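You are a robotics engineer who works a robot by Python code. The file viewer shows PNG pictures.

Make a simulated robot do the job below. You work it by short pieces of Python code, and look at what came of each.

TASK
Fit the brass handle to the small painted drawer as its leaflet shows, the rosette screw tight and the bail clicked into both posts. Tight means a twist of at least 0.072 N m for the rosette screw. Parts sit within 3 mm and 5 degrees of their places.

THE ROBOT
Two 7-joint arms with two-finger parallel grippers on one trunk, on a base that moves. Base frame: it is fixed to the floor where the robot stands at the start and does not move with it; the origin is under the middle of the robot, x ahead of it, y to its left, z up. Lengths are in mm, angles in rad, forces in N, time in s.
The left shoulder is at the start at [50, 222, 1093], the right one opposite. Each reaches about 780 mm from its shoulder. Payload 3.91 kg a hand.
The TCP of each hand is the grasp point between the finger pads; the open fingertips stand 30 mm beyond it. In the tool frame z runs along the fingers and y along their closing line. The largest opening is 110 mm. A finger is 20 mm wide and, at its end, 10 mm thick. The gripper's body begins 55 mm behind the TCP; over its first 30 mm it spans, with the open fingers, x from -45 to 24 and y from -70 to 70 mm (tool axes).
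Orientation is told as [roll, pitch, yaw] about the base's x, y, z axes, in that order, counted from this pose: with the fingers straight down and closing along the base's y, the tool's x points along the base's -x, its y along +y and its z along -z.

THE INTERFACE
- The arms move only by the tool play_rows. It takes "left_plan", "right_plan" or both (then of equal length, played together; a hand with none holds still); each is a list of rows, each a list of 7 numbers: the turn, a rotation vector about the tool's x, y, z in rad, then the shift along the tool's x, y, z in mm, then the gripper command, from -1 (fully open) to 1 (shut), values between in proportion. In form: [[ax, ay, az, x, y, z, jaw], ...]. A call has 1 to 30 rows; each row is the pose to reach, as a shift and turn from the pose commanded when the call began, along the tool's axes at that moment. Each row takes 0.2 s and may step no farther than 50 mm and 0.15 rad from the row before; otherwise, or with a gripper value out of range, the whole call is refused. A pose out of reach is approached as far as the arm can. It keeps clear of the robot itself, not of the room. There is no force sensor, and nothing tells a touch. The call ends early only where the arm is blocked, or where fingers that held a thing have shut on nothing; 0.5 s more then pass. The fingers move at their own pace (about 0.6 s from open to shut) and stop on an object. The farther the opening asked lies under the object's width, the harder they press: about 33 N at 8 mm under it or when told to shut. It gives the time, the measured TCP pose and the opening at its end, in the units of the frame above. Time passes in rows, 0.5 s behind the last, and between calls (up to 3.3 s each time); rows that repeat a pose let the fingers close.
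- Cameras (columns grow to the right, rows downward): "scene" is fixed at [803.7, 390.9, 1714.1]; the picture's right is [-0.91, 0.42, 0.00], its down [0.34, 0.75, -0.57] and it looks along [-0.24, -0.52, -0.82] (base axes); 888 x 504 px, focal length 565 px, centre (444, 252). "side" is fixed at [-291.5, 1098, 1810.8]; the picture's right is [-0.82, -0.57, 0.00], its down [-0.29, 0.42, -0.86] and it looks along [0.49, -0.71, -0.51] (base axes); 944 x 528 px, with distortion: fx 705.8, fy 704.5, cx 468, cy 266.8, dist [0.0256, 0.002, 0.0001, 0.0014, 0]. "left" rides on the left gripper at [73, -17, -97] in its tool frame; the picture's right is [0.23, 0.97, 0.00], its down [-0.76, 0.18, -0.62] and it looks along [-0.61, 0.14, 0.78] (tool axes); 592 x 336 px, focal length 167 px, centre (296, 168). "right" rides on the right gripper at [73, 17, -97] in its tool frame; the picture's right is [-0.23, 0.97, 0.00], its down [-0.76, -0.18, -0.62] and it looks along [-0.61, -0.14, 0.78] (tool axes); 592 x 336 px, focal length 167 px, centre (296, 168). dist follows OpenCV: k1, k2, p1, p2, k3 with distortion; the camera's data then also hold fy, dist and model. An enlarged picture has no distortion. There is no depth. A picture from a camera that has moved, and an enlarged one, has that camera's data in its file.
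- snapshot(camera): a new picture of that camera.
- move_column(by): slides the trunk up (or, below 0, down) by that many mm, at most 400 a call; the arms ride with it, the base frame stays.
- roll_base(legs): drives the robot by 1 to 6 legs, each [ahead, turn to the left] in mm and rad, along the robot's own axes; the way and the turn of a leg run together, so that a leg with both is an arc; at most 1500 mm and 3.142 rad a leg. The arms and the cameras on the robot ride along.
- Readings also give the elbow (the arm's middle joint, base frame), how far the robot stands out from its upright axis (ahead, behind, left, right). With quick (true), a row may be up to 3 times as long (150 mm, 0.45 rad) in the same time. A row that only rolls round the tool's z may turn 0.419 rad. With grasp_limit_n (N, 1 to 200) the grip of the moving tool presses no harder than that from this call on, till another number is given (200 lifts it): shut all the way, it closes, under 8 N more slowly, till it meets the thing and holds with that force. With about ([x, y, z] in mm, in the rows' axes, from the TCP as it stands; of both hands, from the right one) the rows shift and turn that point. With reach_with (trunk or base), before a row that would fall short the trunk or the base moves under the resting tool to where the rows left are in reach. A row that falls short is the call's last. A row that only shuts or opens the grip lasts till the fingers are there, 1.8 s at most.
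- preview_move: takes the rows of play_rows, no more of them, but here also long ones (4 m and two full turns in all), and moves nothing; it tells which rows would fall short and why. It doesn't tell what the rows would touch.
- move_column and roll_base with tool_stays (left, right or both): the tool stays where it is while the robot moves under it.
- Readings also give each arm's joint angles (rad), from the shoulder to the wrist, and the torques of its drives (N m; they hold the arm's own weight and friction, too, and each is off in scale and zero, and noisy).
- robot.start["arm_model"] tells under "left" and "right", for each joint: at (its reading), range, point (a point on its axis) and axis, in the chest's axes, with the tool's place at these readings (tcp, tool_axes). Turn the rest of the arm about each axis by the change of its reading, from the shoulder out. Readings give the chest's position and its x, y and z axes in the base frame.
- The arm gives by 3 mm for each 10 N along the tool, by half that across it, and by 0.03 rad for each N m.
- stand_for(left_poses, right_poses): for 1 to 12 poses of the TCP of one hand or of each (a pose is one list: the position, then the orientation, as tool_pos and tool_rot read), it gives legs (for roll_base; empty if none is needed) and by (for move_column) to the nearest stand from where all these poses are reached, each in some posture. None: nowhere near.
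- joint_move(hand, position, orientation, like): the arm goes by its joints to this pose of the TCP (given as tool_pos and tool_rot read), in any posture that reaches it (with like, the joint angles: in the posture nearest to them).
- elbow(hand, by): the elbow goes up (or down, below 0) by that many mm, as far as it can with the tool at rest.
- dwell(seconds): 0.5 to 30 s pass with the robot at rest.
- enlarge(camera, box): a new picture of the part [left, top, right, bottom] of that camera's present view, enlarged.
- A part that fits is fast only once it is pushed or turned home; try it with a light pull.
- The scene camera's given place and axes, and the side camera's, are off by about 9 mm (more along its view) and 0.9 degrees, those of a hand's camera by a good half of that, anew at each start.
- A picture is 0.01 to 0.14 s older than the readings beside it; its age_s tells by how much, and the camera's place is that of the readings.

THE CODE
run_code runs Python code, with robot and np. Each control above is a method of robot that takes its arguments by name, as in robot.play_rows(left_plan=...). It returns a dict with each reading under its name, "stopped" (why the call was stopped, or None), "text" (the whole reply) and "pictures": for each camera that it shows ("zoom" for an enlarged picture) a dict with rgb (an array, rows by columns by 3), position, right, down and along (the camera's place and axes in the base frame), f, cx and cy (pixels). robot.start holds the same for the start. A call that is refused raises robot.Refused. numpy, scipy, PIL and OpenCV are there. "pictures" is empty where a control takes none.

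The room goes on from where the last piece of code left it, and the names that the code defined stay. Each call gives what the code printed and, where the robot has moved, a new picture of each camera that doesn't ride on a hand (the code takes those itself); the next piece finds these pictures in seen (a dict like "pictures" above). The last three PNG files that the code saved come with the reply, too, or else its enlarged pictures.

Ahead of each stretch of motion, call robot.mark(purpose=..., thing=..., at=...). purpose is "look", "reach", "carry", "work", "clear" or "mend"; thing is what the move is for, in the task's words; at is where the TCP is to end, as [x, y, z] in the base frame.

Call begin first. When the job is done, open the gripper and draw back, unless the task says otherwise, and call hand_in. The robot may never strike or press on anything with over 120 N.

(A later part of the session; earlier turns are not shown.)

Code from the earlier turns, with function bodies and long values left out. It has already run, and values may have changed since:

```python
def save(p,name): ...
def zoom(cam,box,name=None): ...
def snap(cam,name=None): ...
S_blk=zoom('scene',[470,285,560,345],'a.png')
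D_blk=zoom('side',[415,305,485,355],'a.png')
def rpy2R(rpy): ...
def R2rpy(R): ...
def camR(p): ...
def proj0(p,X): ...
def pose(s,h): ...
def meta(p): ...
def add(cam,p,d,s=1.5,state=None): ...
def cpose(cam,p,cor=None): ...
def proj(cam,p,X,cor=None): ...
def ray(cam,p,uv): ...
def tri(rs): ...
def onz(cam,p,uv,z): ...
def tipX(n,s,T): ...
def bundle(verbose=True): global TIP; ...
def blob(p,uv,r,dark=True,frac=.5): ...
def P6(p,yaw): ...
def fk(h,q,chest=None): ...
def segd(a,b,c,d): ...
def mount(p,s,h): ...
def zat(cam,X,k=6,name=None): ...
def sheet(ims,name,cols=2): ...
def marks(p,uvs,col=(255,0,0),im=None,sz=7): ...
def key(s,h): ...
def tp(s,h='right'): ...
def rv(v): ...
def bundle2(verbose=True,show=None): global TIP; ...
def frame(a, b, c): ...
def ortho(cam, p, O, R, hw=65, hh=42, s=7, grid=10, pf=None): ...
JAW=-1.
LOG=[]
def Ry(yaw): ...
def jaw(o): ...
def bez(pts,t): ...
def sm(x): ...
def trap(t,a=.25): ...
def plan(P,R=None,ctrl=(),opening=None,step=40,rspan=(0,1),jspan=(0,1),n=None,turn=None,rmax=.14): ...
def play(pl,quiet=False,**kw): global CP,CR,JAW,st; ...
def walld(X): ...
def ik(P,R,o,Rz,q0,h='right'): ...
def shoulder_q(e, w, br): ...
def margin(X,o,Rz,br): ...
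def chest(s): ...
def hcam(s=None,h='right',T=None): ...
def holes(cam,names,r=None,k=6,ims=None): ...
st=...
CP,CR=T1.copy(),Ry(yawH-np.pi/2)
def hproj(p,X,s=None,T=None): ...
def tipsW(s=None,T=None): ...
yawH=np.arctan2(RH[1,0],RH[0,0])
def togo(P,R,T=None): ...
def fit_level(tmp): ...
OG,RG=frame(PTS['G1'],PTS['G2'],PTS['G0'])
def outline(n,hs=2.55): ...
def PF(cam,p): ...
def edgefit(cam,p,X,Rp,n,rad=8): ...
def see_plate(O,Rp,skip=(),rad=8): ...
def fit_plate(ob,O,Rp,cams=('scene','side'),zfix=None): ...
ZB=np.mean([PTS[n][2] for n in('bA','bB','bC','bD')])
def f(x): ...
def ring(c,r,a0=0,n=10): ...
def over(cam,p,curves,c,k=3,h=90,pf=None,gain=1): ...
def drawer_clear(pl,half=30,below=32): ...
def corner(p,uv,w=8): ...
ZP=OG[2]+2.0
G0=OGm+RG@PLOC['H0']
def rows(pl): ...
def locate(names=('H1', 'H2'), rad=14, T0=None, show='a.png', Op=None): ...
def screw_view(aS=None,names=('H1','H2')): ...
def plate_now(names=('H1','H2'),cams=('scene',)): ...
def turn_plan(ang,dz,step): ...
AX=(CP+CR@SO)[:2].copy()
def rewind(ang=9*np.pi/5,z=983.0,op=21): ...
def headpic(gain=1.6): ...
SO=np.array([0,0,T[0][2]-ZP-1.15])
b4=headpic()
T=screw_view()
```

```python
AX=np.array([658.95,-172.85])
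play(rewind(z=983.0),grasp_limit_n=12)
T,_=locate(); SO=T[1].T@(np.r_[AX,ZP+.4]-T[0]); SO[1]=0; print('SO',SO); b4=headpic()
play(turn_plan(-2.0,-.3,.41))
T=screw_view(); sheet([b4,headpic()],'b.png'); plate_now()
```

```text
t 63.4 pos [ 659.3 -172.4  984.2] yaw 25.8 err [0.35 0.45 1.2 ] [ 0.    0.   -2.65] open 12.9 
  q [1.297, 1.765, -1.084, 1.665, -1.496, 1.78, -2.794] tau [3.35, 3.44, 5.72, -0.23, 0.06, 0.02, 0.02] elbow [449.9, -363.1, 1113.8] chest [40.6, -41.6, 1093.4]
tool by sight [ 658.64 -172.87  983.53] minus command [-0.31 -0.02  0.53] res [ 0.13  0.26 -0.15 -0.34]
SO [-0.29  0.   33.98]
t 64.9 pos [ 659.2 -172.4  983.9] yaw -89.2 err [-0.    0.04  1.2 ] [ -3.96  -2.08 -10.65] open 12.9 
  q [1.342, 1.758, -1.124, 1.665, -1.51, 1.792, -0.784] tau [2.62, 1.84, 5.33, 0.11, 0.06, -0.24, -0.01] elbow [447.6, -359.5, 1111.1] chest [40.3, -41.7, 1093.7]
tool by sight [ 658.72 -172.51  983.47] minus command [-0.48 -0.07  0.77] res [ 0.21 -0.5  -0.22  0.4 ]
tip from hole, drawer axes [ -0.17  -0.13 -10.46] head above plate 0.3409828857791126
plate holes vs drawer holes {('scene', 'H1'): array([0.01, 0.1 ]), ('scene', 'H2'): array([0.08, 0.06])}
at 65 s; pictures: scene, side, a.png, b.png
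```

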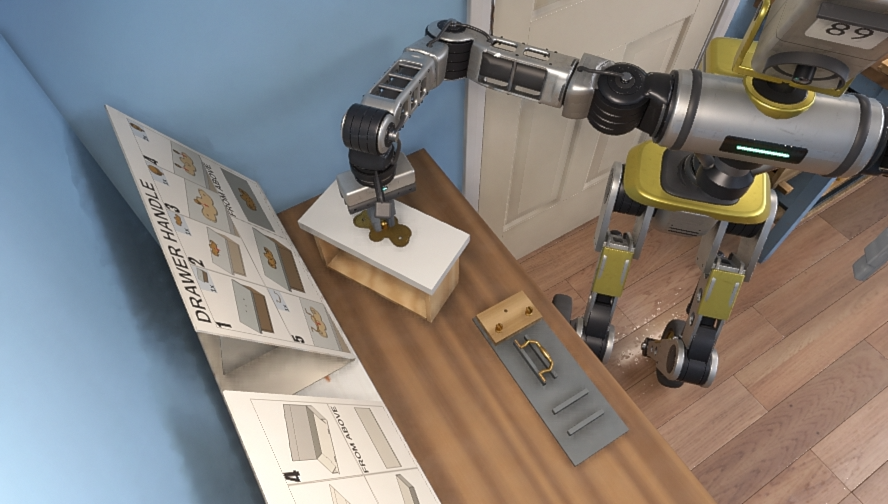

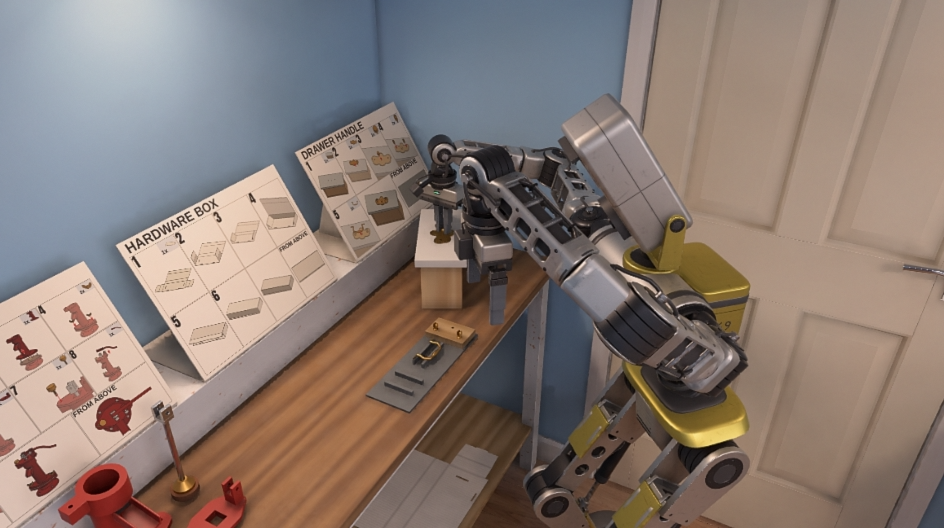

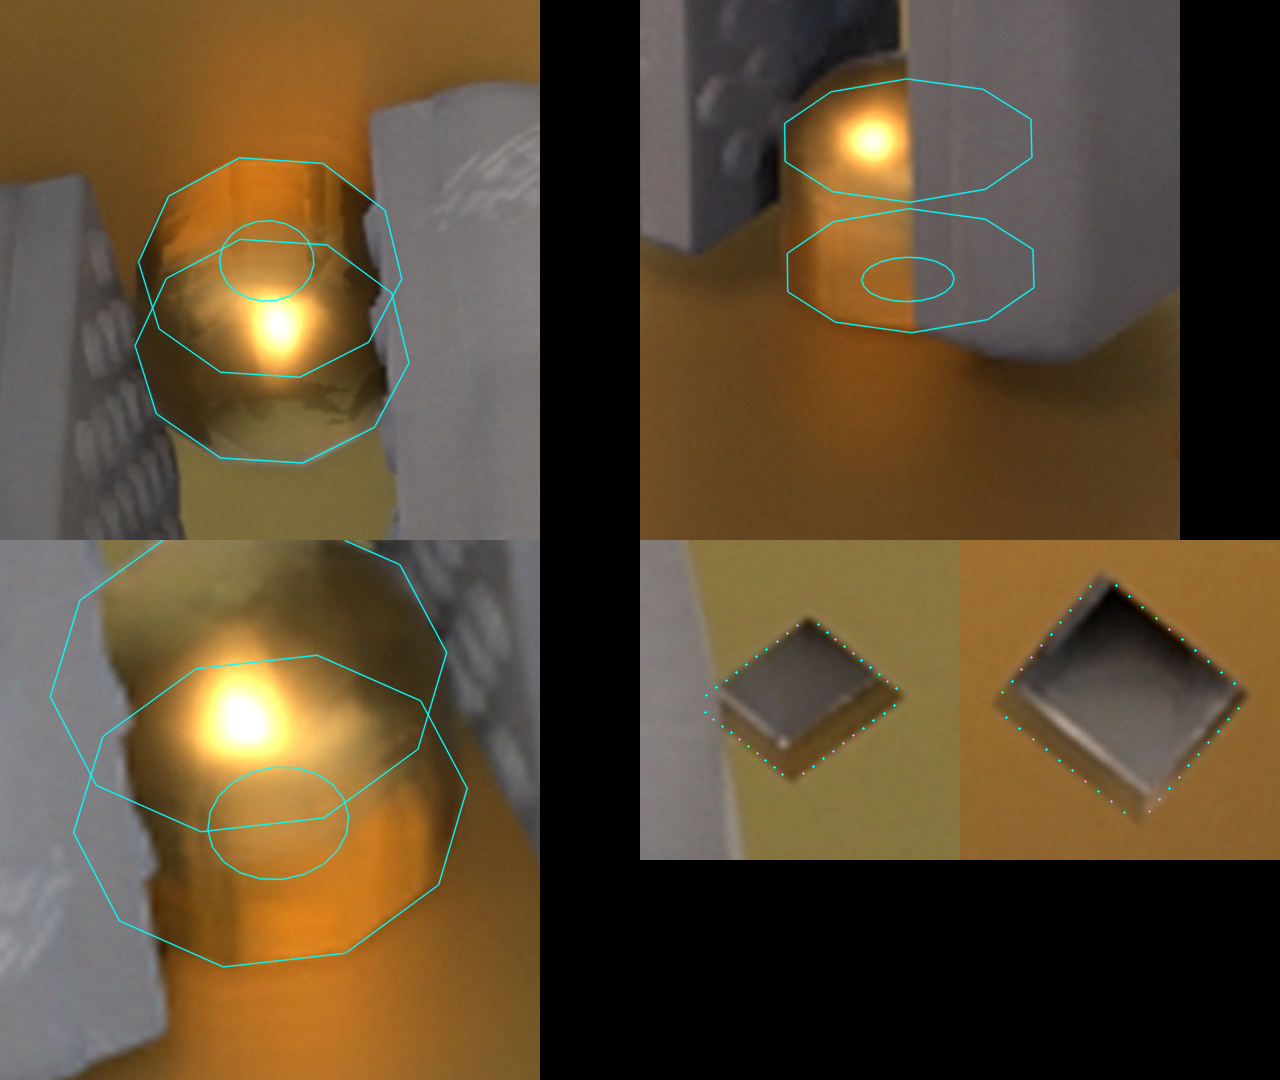

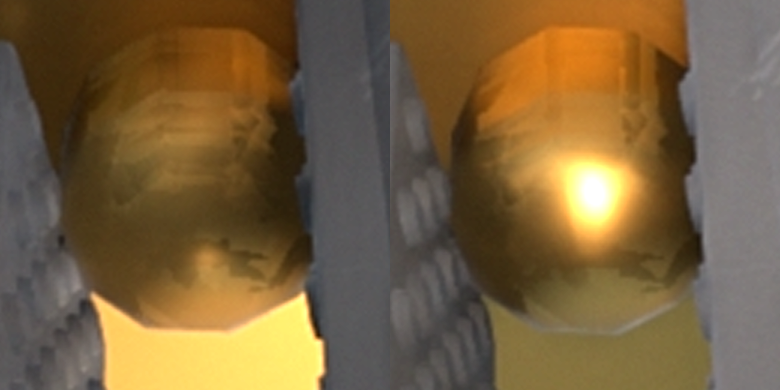

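```python
pics=[headpic()]
for k in range(3):
    play(turn_plan(-1.218,-.13,.41)); pics.append(headpic()); plate_now()
    if abs(st['right_joint torques'][6])>.06 or abs(st['right_opening']-12.9)>.35: break
T=screw_view(); sheet(pics,'b.png',4)
```

```text
t 65.9 pos [ 659.2 -172.5  983.7] yaw -158.4 err [-0.28  0.12  1.13] [0.19 2.23 0.35] open 12.9 
  q [1.328, 1.761, -1.114, 1.662, -1.503, 1.785, 0.422] tau [2.41, 2.84, 5.44, -1.17, -0.43, -0.22, 0.03] elbow [447.6, -362.1, 1107.3] chest [40.1, -41.5, 1093.7]
plate holes vs drawer holes {('scene', 'H1'): array([0.05, 0.13]), ('scene', 'H2'): array([0.08, 0.06])}
t 66.9 pos [ 658.3 -174.6  983.8] yaw 131.7 err [-1.1  -1.66  1.36] [ 3.65  1.92 -2.84] open 12.9 
  q [1.328, 1.765, -1.112, 1.663, -1.499, 1.784, 1.641] tau [2.6, 3.1, 5.27, -1.13, -0.5, -0.26, 0.02] elbow [446.9, -361.4, 1111.3] chest [39.6, -42.4, 1093.1]
plate holes vs drawer holes {('scene', 'H1'): array([0.01, 0.1 ]), ('scene', 'H2'): array([0.14, 0.06])}
t 68.1 pos [ 658.5 -174.5  983.6] yaw 61.8 err [-0.57 -1.52  1.29] [ 0.12  4.47 -3.84] open 12.9 
  q [1.253, 1.768, -1.054, 1.66, -1.487, 1.773, 2.857] tau [3.05, 5.8, 5.39, -0.72, -0.46, 0.06, 0.0] elbow [446.2, -359.8, 1112.8] chest [39.9, -42.2, 1093.2]
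plate holes vs drawer holes {('scene', 'H1'): array([0.03, 0.07]), ('scene', 'H2'): array([1.09, 0.05])}
tool by sight [ 658.69 -173.19  982.93] minus command [-0.39 -0.21  0.62] res [ 0.22  0.6  -0.15 -0.59]
tip from hole, drawer axes [ -0.3   -0.02 -11.  ] head above plate -0.20336671139557438
at 68 s; pictures: scene, side, a.png, b.png
```

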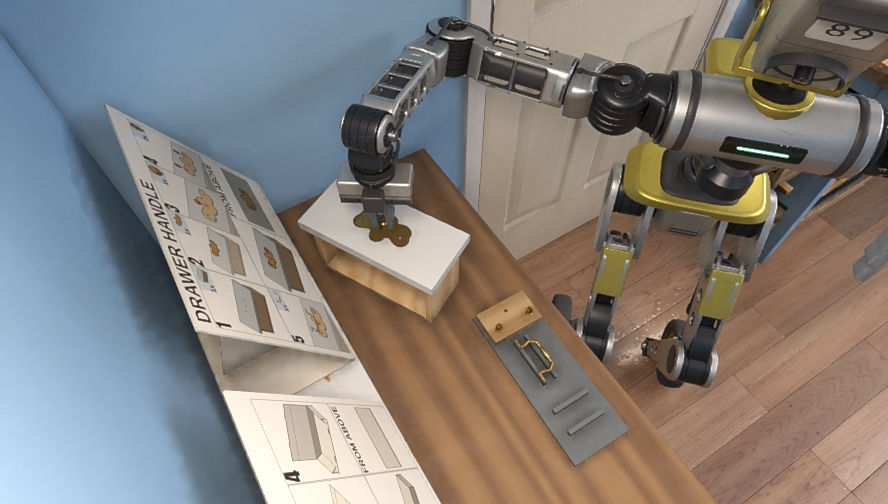

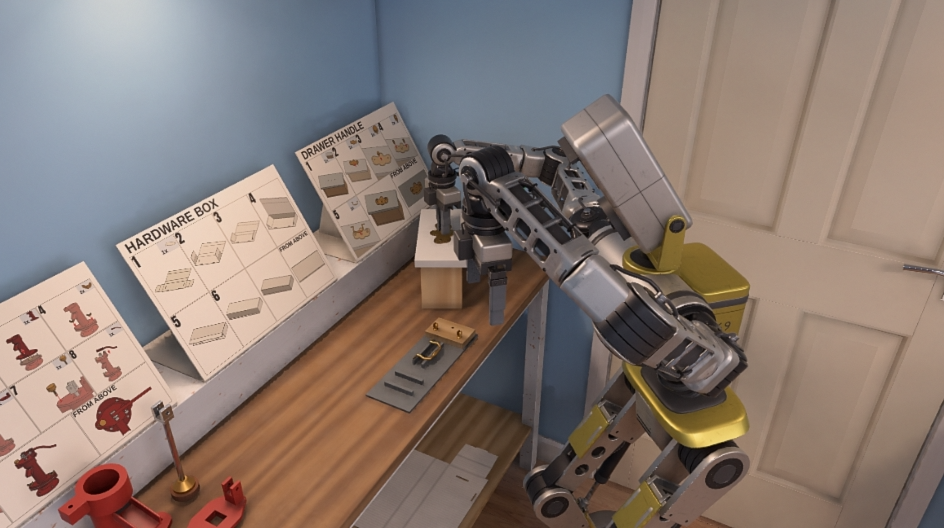

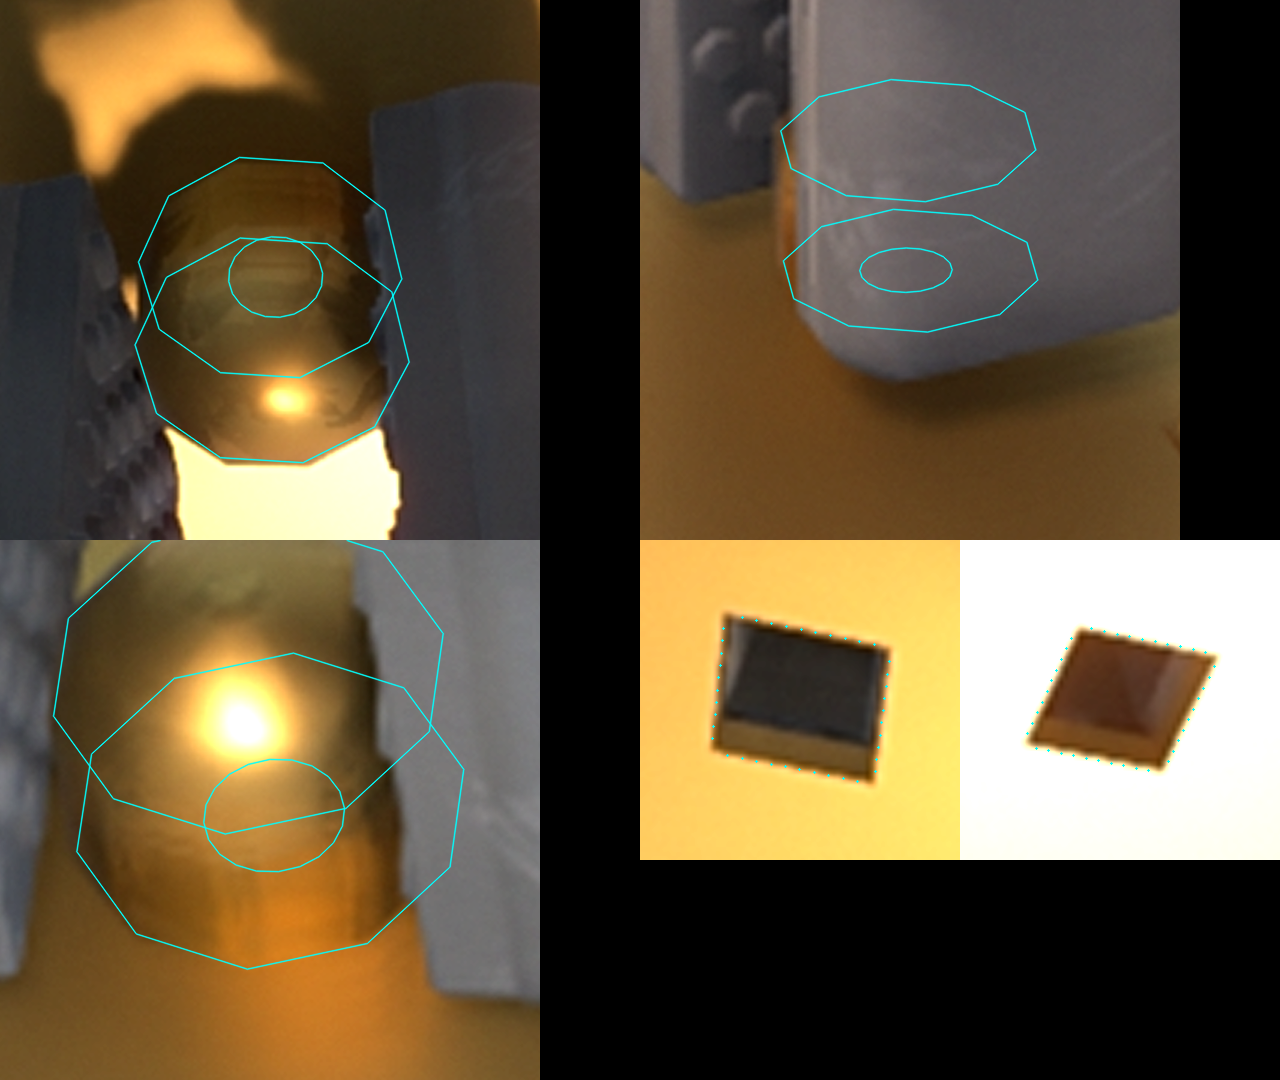

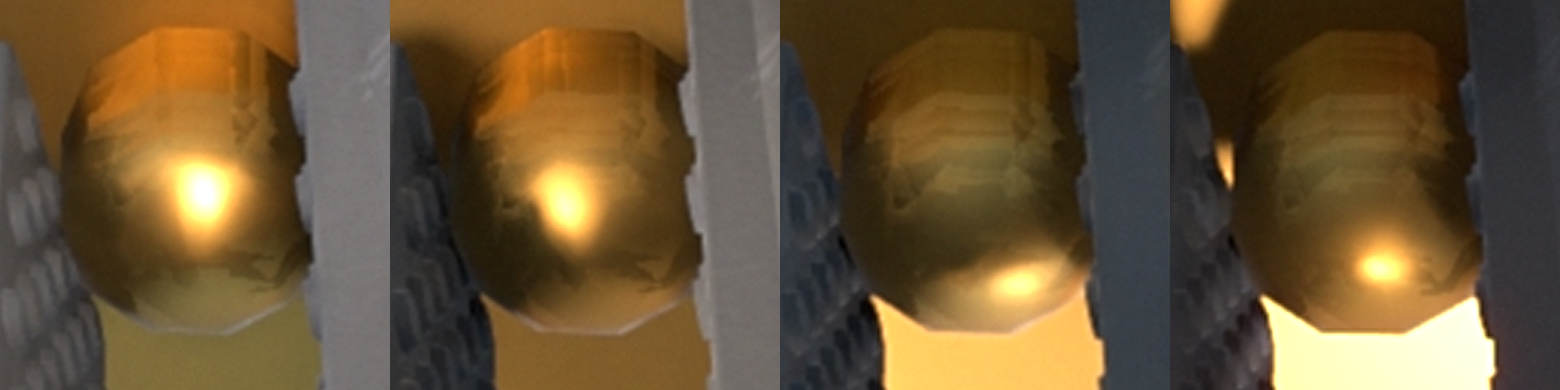

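```python
play(rewind(z=982.4),grasp_limit_n=12)
T,_=locate(); SO=T[1].T@(np.r_[AX,ZP]-T[0]); SO[1]=0; print('SO',SO)
pics=[headpic()]; turned=0
for k in range(4):
    play(turn_plan(-.8,-.08,.41)); turned+=.8; pics.append(headpic()); plate_now()
    if abs(st['right_joint torques'][6])>.06 or abs(st['right_opening']-13)>.4: break
T=screw_view(); sheet(pics,'b.png',3)
```

```text
t 73.1 pos [ 659.  -173.3  981.7] yaw 26.2 err [ 0.05 -0.45 -0.7 ] [6.28 3.08 3.48] open 12.8 
  q [1.316, 1.768, -1.108, 1.665, -1.497, 1.778, -2.803] tau [2.97, 4.93, 5.24, -0.07, -0.09, 0.34, -0.07] elbow [447.6, -365.7, 1111.9] chest [40.1, -42.3, 1093.6]
tool by sight [ 658.35 -173.31  981.63] minus command [-0.6  -0.46 -0.77] res [ 0.07  0.39 -0.05 -0.42]
SO [-0.74  0.   32.48]
t 74.0 pos [ 658.9 -173.   981.6] yaw -19.8 err [-0.02 -0.73 -0.72] [-0.26  2.22 -0.52] open 12.8 
  q [1.339, 1.763, -1.126, 1.665, -1.503, 1.784, -1.995] tau [2.85, 3.67, 5.67, -0.24, -0.06, -0.03, 0.0] elbow [450.3, -359.2, 1109.9] chest [39.9, -42.4, 1093.6]
plate holes vs drawer holes {('scene', 'H1'): array([-0.04, -0.49]), ('scene', 'H2'): array([ 1.03, -0.48])}
t 74.7 pos [ 659.1 -172.8  981.5] yaw -65.8 err [-0.21 -0.95 -0.74] [ 1.    2.65 -2.52] open 12.8 
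  q [1.292, 1.766, -1.087, 1.665, -1.494, 1.775, -1.194] tau [3.09, 3.74, 5.93, 0.61, 0.54, -0.02, 0.01] elbow [445.8, -360.4, 1114.9] chest [41.3, -42.1, 1093.2]
plate holes vs drawer holes {('scene', 'H1'): array([1.38, 0.22]), ('scene', 'H2'): array([ 0.99, -0.5 ])}
t 75.7 pos [ 659.3 -172.8  981.4] yaw -111.3 err [-0.59 -0.97 -0.76] [ 0.   -0.    2.48] open 12.8 
  q [1.307, 1.765, -1.101, 1.663, -1.497, 1.777, -0.398] tau [3.46, 3.61, 5.6, -0.15, 0.07, -0.01, 0.06] elbow [446.5, -360.7, 1110.9] chest [41.0, -41.9, 1093.1]
plate holes vs drawer holes {('scene', 'H1'): array([1.09, 0.81]), ('scene', 'H2'): array([ 0.99, -0.5 ])}
t 76.5 pos [ 659.5 -173.4  982.9] yaw -157.3 err [-0.81 -1.16  0.82] [3.69 1.54 0.48] open 13.0 
  q [1.333, 1.763, -1.119, 1.663, -1.503, 1.782, 0.401] tau [2.88, 2.79, 6.03, -0.16, -0.01, -0.02, 0.05] elbow [448.7, -361.3, 1110.8] chest [40.0, -43.1, 1092.0]
plate holes vs drawer holes {('scene', 'H1'): array([-0.02, -0.43]), ('scene', 'H2'): array([ 0.08, -0.47])}
tool by sight [ 659.42 -172.68  981.33] minus command [-0.88 -0.44 -0.75] res [-0.24  0.24  0.18 -0.4 ]
tip from hole, drawer axes [ -0.19   0.06 -11.11] head above plate -0.3059244471648981
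at 77 s; pictures: scene, side, a.png, b.png
```

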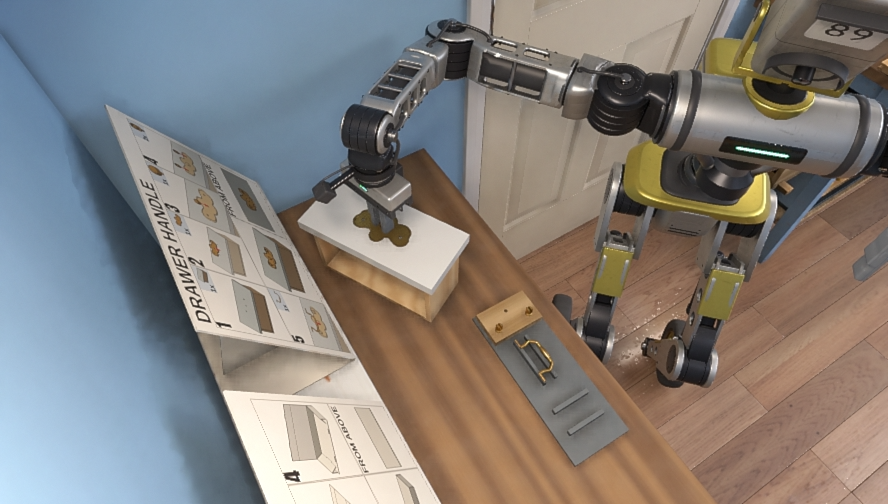

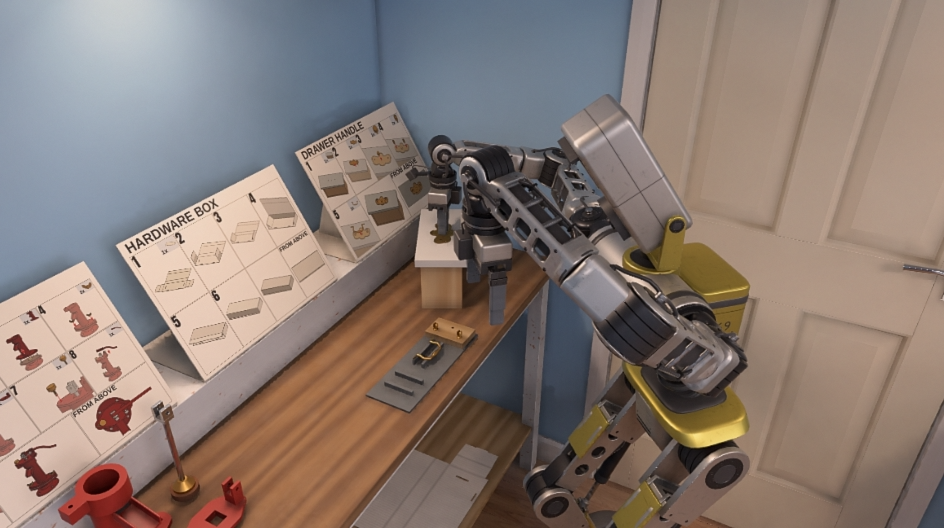

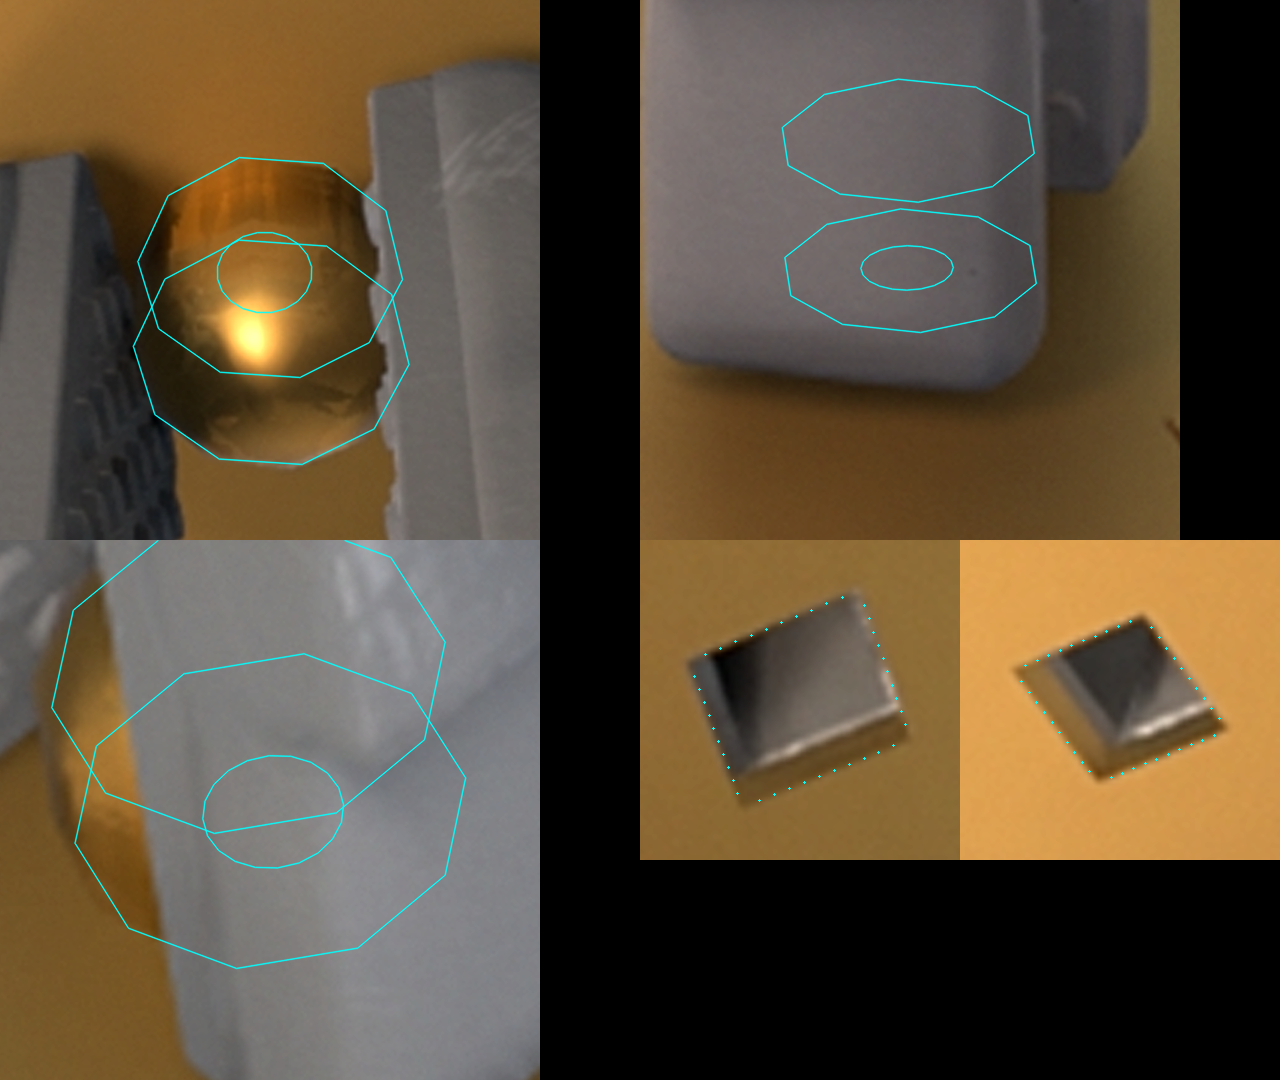

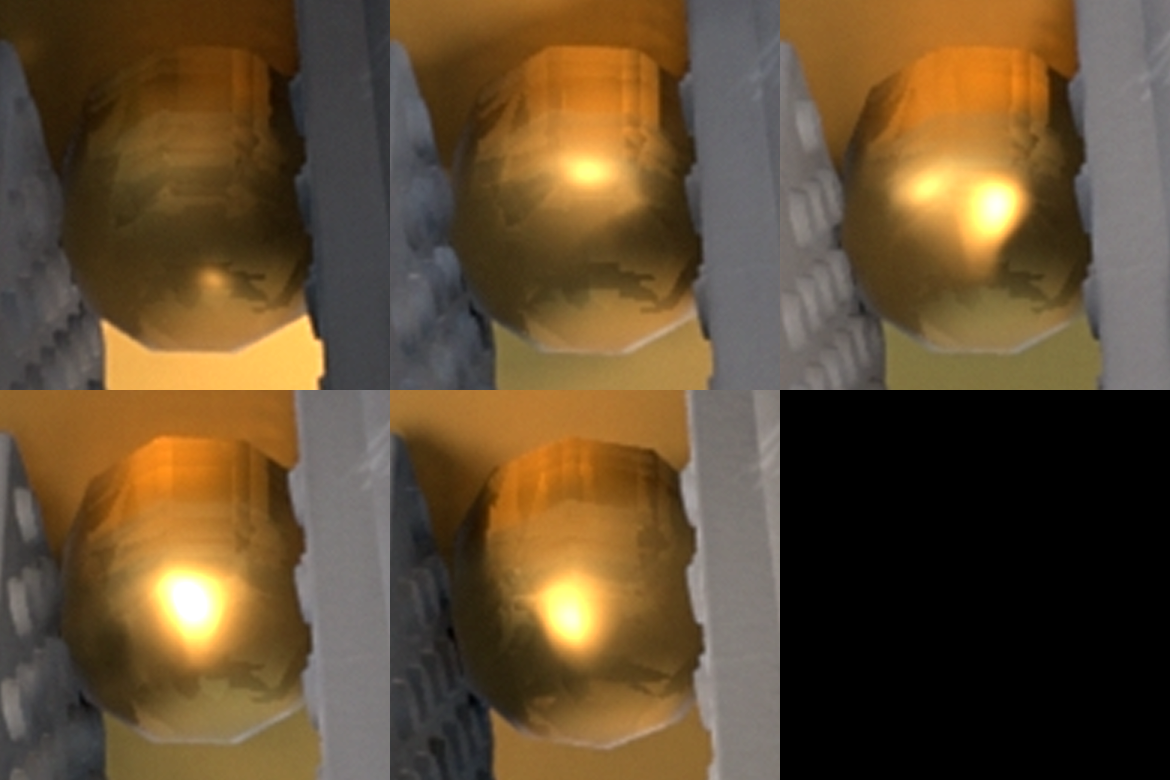

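```python
print('free readings of joint 7',np.mean([l[2]['right_joint torques'][6] for l in LOG[:14]]),np.std([l[2]['right_joint torques'][6] for l in LOG[:14]]))
OP=OG+RG@[0,-.5,0]; OP[2]=ZP
pics=[headpic()]
play([(CP,CR,1.)]+turn_plan(-.3,0,.15),grasp_limit_n=24); pics.append(headpic()); plate_now()
sheet(pics,'b.png',3)
```

```text
free readings of joint 7 -0.002142857142857144 0.039853046384466635
t 77.5 pos [ 660.  -173.4  982.9] yaw -174.4 err [-0.36 -0.95  0.82] [-3.88 -1.38  1.48] open 12.7 
  q [1.312, 1.763, -1.103, 1.662, -1.503, 1.78, 0.7] tau [3.3, 2.59, 5.92, -0.14, 0.36, -0.32, 0.09] elbow [449.1, -361.6, 1112.6] chest [40.0, -43.3, 1092.0]
plate holes vs drawer holes {('scene', 'H1'): array([-0.04, -0.43]), ('scene', 'H2'): array([ 0.99, -0.39])}
at 77 s; pictures: scene, side, b.png
```

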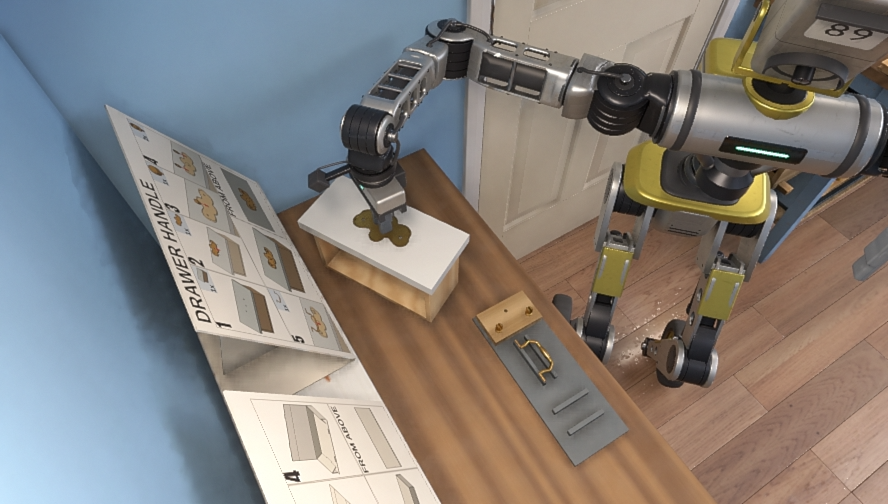

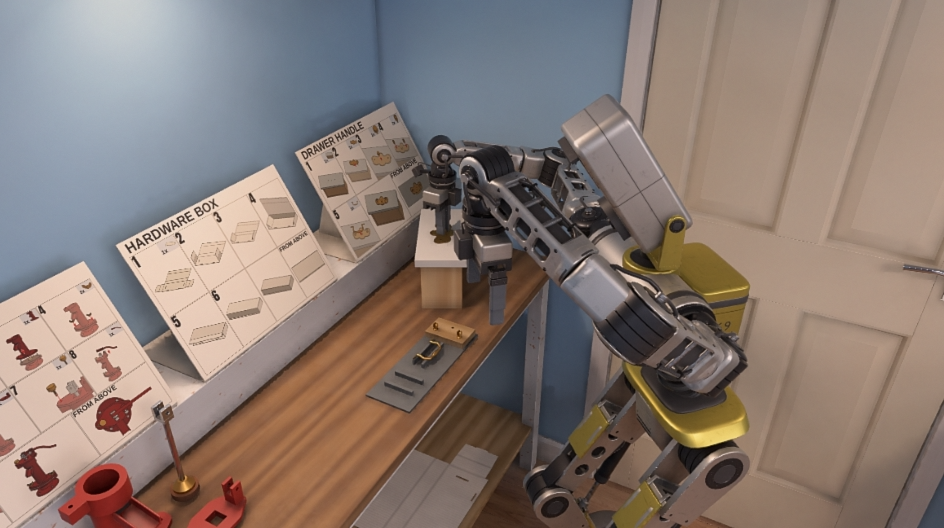

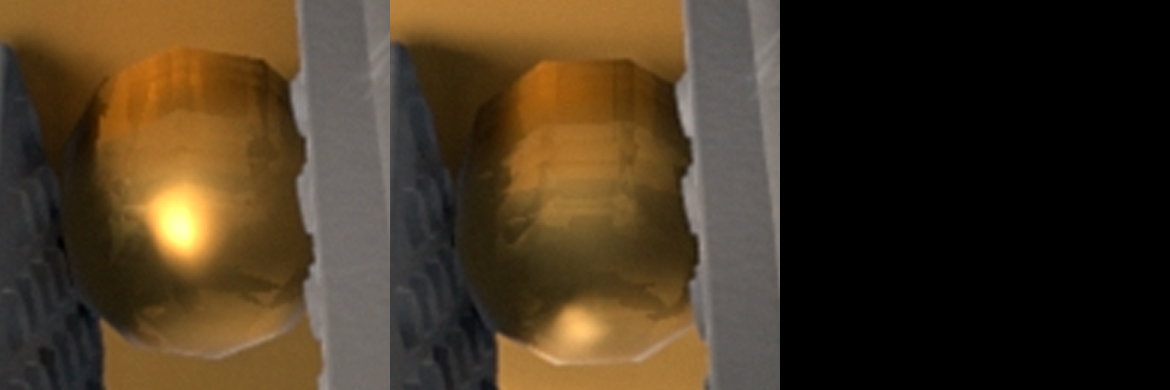

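```python
play(turn_plan(-.16,0,.08),grasp_limit_n=28); tq=[st['right_joint torques'][6]]
for k in range(4):
    st=robot.dwell(seconds=.5); tq.append(st['right_joint torques'][6])
print(tq,np.mean(tq)); pics.append(headpic()); plate_now(); sheet(pics,'b.png',3)
```

```text
t 78.3 pos [ 659.9 -173.5  982.9] yaw 176.4 err [-0.46 -0.93  0.82] [-0.13 -2.    1.3 ] open 12.4 
  q [1.304, 1.763, -1.096, 1.663, -1.503, 1.778, 0.862] tau [3.21, 2.2, 6.05, 0.27, 0.53, -0.29, 0.09] elbow [449.1, -361.6, 1112.6] chest [40.0, -43.4, 1092.0]
[0.09, 0.04, 0.04, 0.02, 0.01] 0.04
plate holes vs drawer holes {('scene', 'H1'): array([ 0.  , -0.41]), ('scene', 'H2'): array([1.04, 0.17])}
at 80 s; pictures: scene, side, b.png
```

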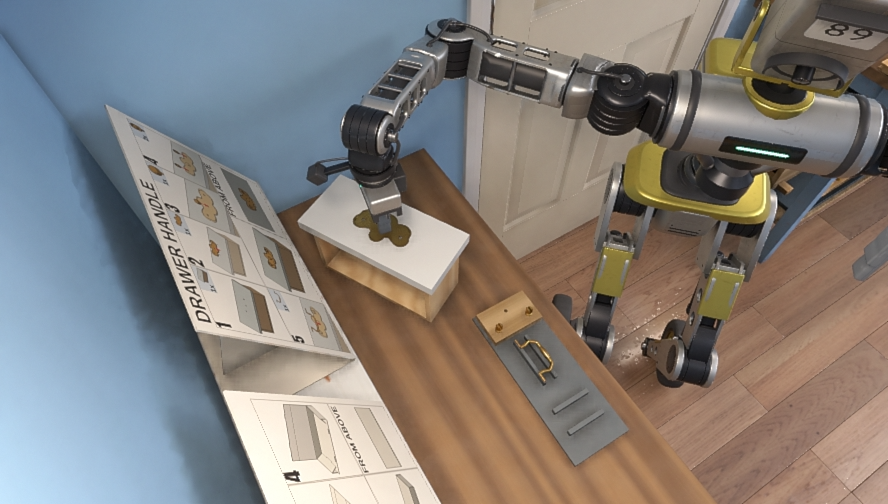

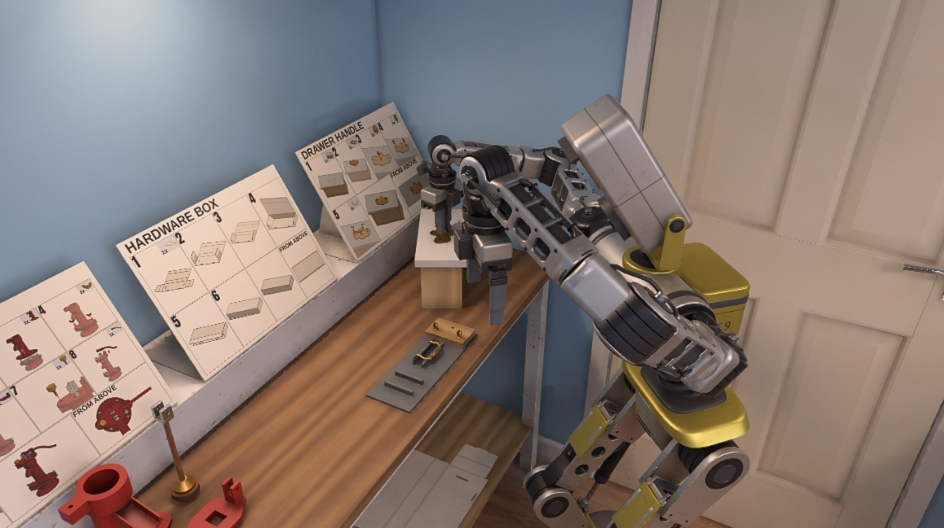

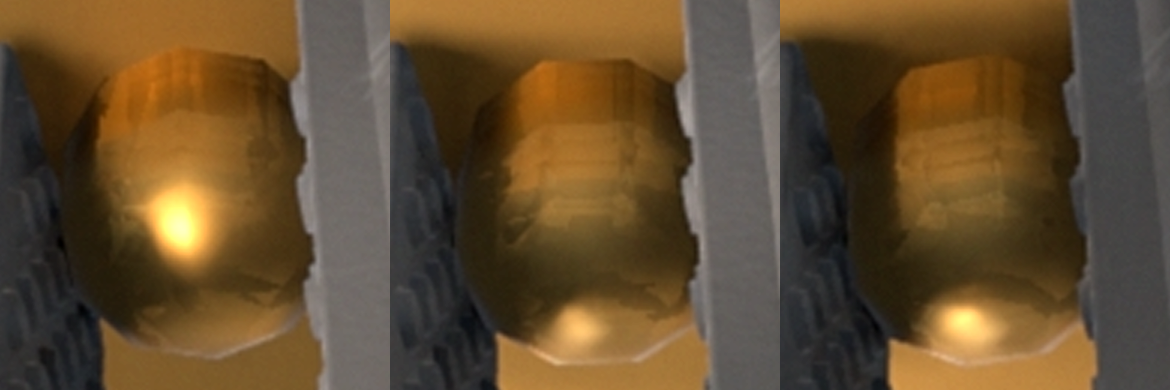

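```python
PA=tri([ray('scene',S_blk,(309,376)),ray('side',D_blk,(320,252))]); PB=tri([ray('scene',S_blk,(558.5,236)),ray('side',D_blk,(569.5,335))]); print(PA,PB)
PA[2]=PB[2]=ZB
def post_curves(X,yaw):
    d=np.array([-np.sin(yaw),np.cos(yaw),0])
    return [ring(X,6.2,yaw,24),ring(X+[0,0,10],6.5,yaw,24),ring(X+[0,0,15],6.5,yaw,24),np.array([X+[0,0,20]-6*d,X+[0,0,20]+6*d])]
vs=[]
for X in(PA,PB):
    s1=zat('scene',X,18); s2=zat('side',X,18)
    vs+=[over('scene',s1,post_curves(X,yawH),X+[0,0,10],2.5,100),over('side',s2,post_curves(X,yawH),X+[0,0,10],2.5,100),over('side',s2,[],X+[0,0,10],2.5,100,gain=1.4)]
sheet(vs,'a.png',3)
```

```text
[534.88  31.18 820.62] [471.17  24.39 820.52]
at 80 s; pictures: a.png
```

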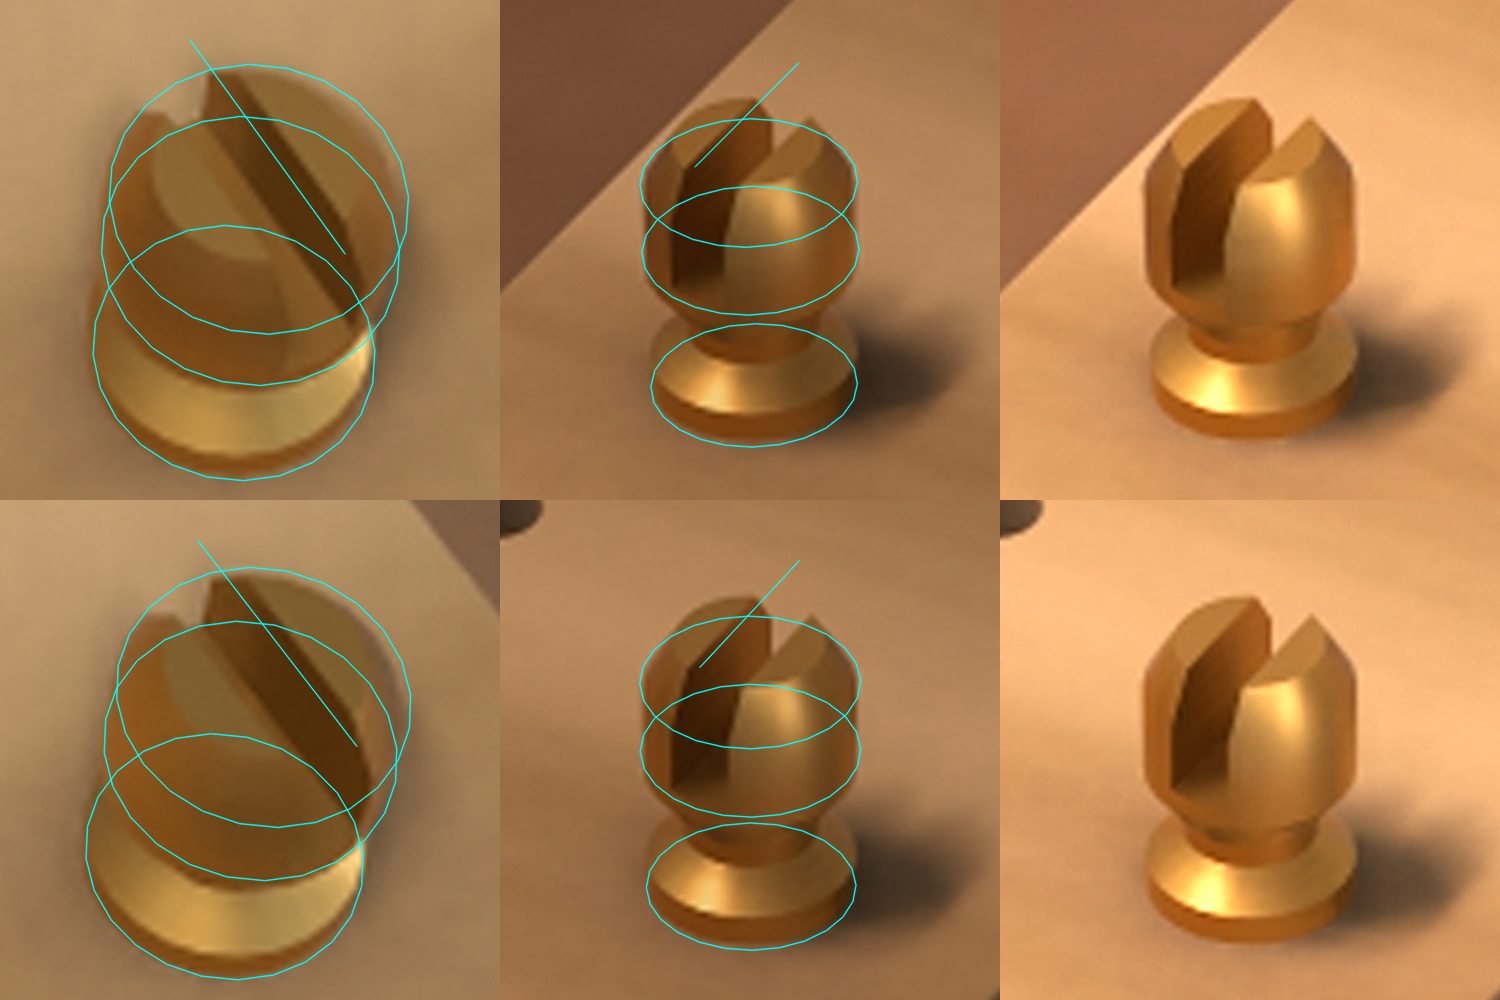

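```python
PA[2]=PB[2]=ZB+.3
Gq=PA+[0,0,33.2]
robot.mark(purpose='clear',thing='rosette screw',at=list(map(float,CP+[0,0,30])))
play([(CP,CR,jaw(26))],quiet=True)
pl=plan(Gq+[0,0,20],Ry(yawH-np.pi/2),ctrl=[CP+[0,0,70],[600,-85,1030],[520,50,1045],[525,50,1000],Gq+[0,0,90]],opening=28,rspan=(.03,.88),step=40,rmax=.148)
print(len(pl),drawer_clear(pl),robot.preview_move(right_plan=rows(pl))['text'])
robot.mark(purpose='reach',thing='post',at=list(map(float,Gq)))
play(pl)
def post_curves(X,yaw,R=np.eye(3)):
    Rz=rv([0,0,yaw]); o=np.zeros(3)
    C=[ring(o,6.25,0,24),ring(o+[0,0,9.5],6.4,0,24),ring(o+[0,0,14.7],6.4,0,24),np.array([[2.2,-4.6,18],[2.2,4.6,18]]),np.array([[-2.2,-4.6,18],[-2.2,4.6,18]])]
    return [X+c@Rz.T@R.T for c in C]
def pre_view(X):
    Wv=np.array(list(tipsW(T=(CP,CR)).values())); h1=zat('right',X+[0,0,9]); s2=zat('side',X+[0,0,9],18); cur=post_curves(X,yawH)+[Wv[:2],Wv[2:]]
    sheet([over('right',h1,cur,X+[0,0,9],pf=lambda X:hproj(h1,X,T=(CP,CR)),gain=1.3),over('side',s2,cur,X+[0,0,12],k=2,h=135,gain=1.3),over('right',h1,[],X+[0,0,9],pf=lambda X:hproj(h1,X,T=(CP,CR)),gain=1.3)],'a.png',3)
pre_view(PA)
ob=see_plate(OP,RG,skip=['right',('scene','H0'),('side','H0')],rad=3); pre_view(PA)
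sheet([zat('scene',OG,9),zat('side',OG,12)],'b.png',1)
```

```text
19 45.01826007123108 every row is in reach
t 85.0 pos [534.   32.4 873.2] yaw -84.1 err [-0.88  1.22 -0.08] [-3.09  0.69 -0.78] open 28.6 
  q [1.089, 1.306, -1.131, 2.033, -1.693, 1.6, -0.093] tau [7.29, 4.48, 5.18, 0.57, -0.04, -0.06, -0.06] elbow [518.0, -254.5, 1060.0] chest [40.9, -42.6, 1094.0]
scene H1 [ 0.4 -0. ]
scene H2 [-0.   0.2]
side H1 [2.2 0.4]
side H2 [2.8 3.2]
at 85 s; pictures: scene, side, a.png, b.png
```

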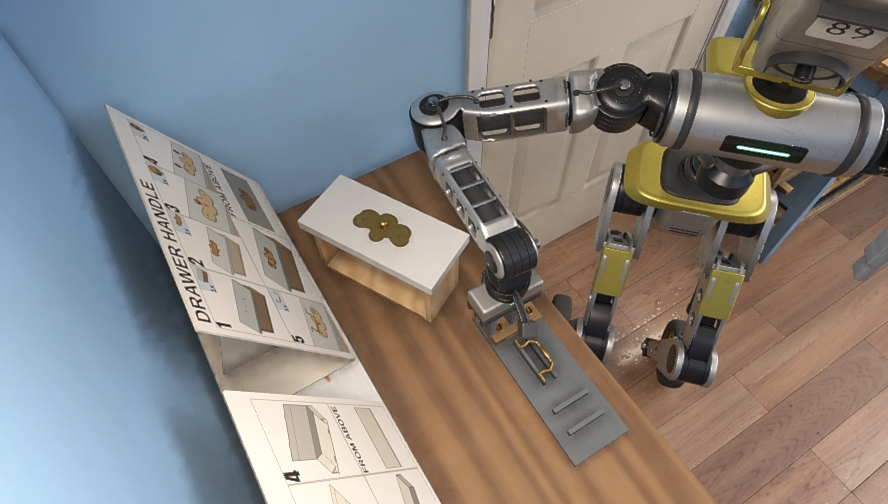

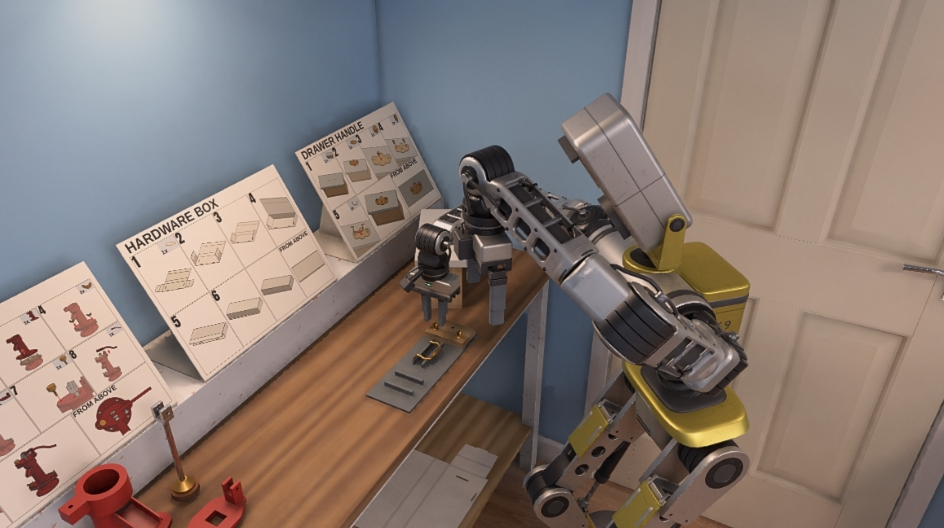

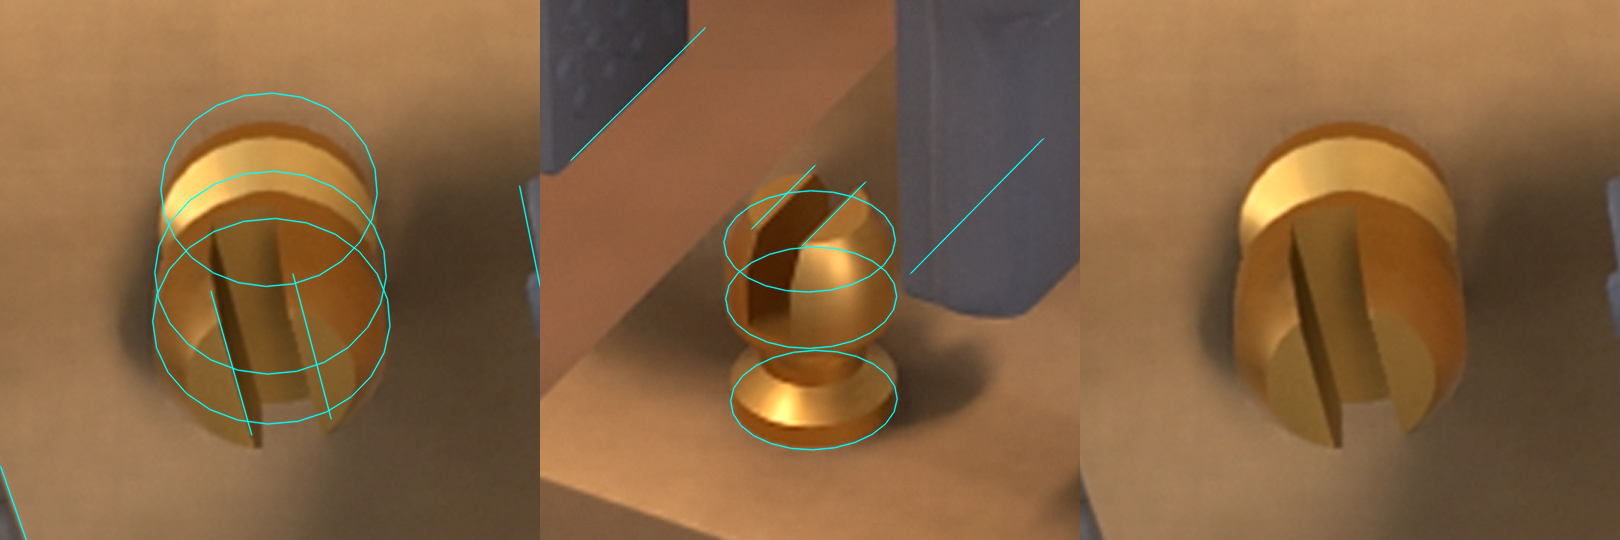

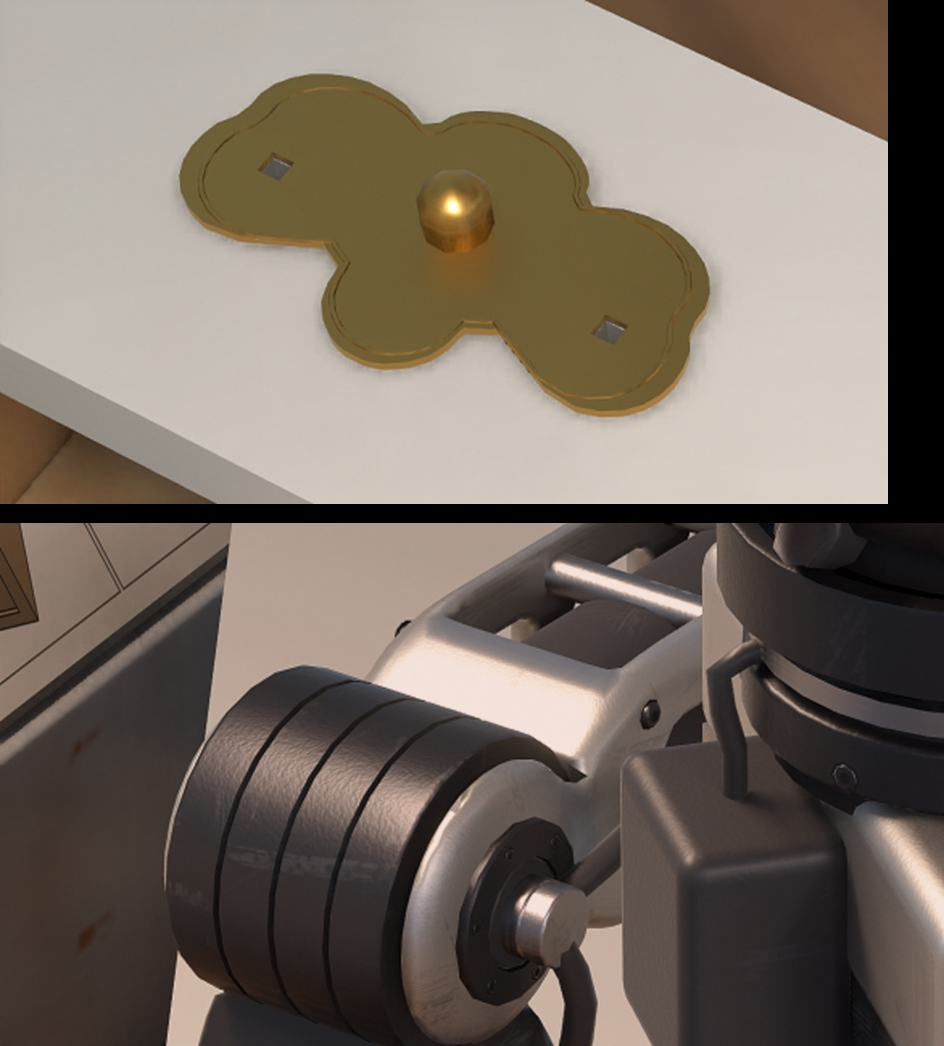

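```python
Pt=Gq+[0,-.7,.2]
pl=plan(Pt,n=3); pl+=[(Pt,CR,JAW),(Pt,CR,1.)]
play(pl,grasp_limit_n=25); pre_view(PA)
```

```text
t 87.0 pos [534.8  31.3 854.2] yaw -84.1 err [-0.08  0.82  0.72] [-4.08  0.58 -0.78] open 11.9 
  q [1.049, 1.3, -1.152, 2.028, -1.73, 1.553, -0.091] tau [7.03, 3.79, 5.53, 0.88, -0.03, -0.06, 0.0] elbow [516.9, -255.5, 1054.6] chest [40.9, -42.6, 1094.0]
at 87 s; pictures: scene, side, a.png
```

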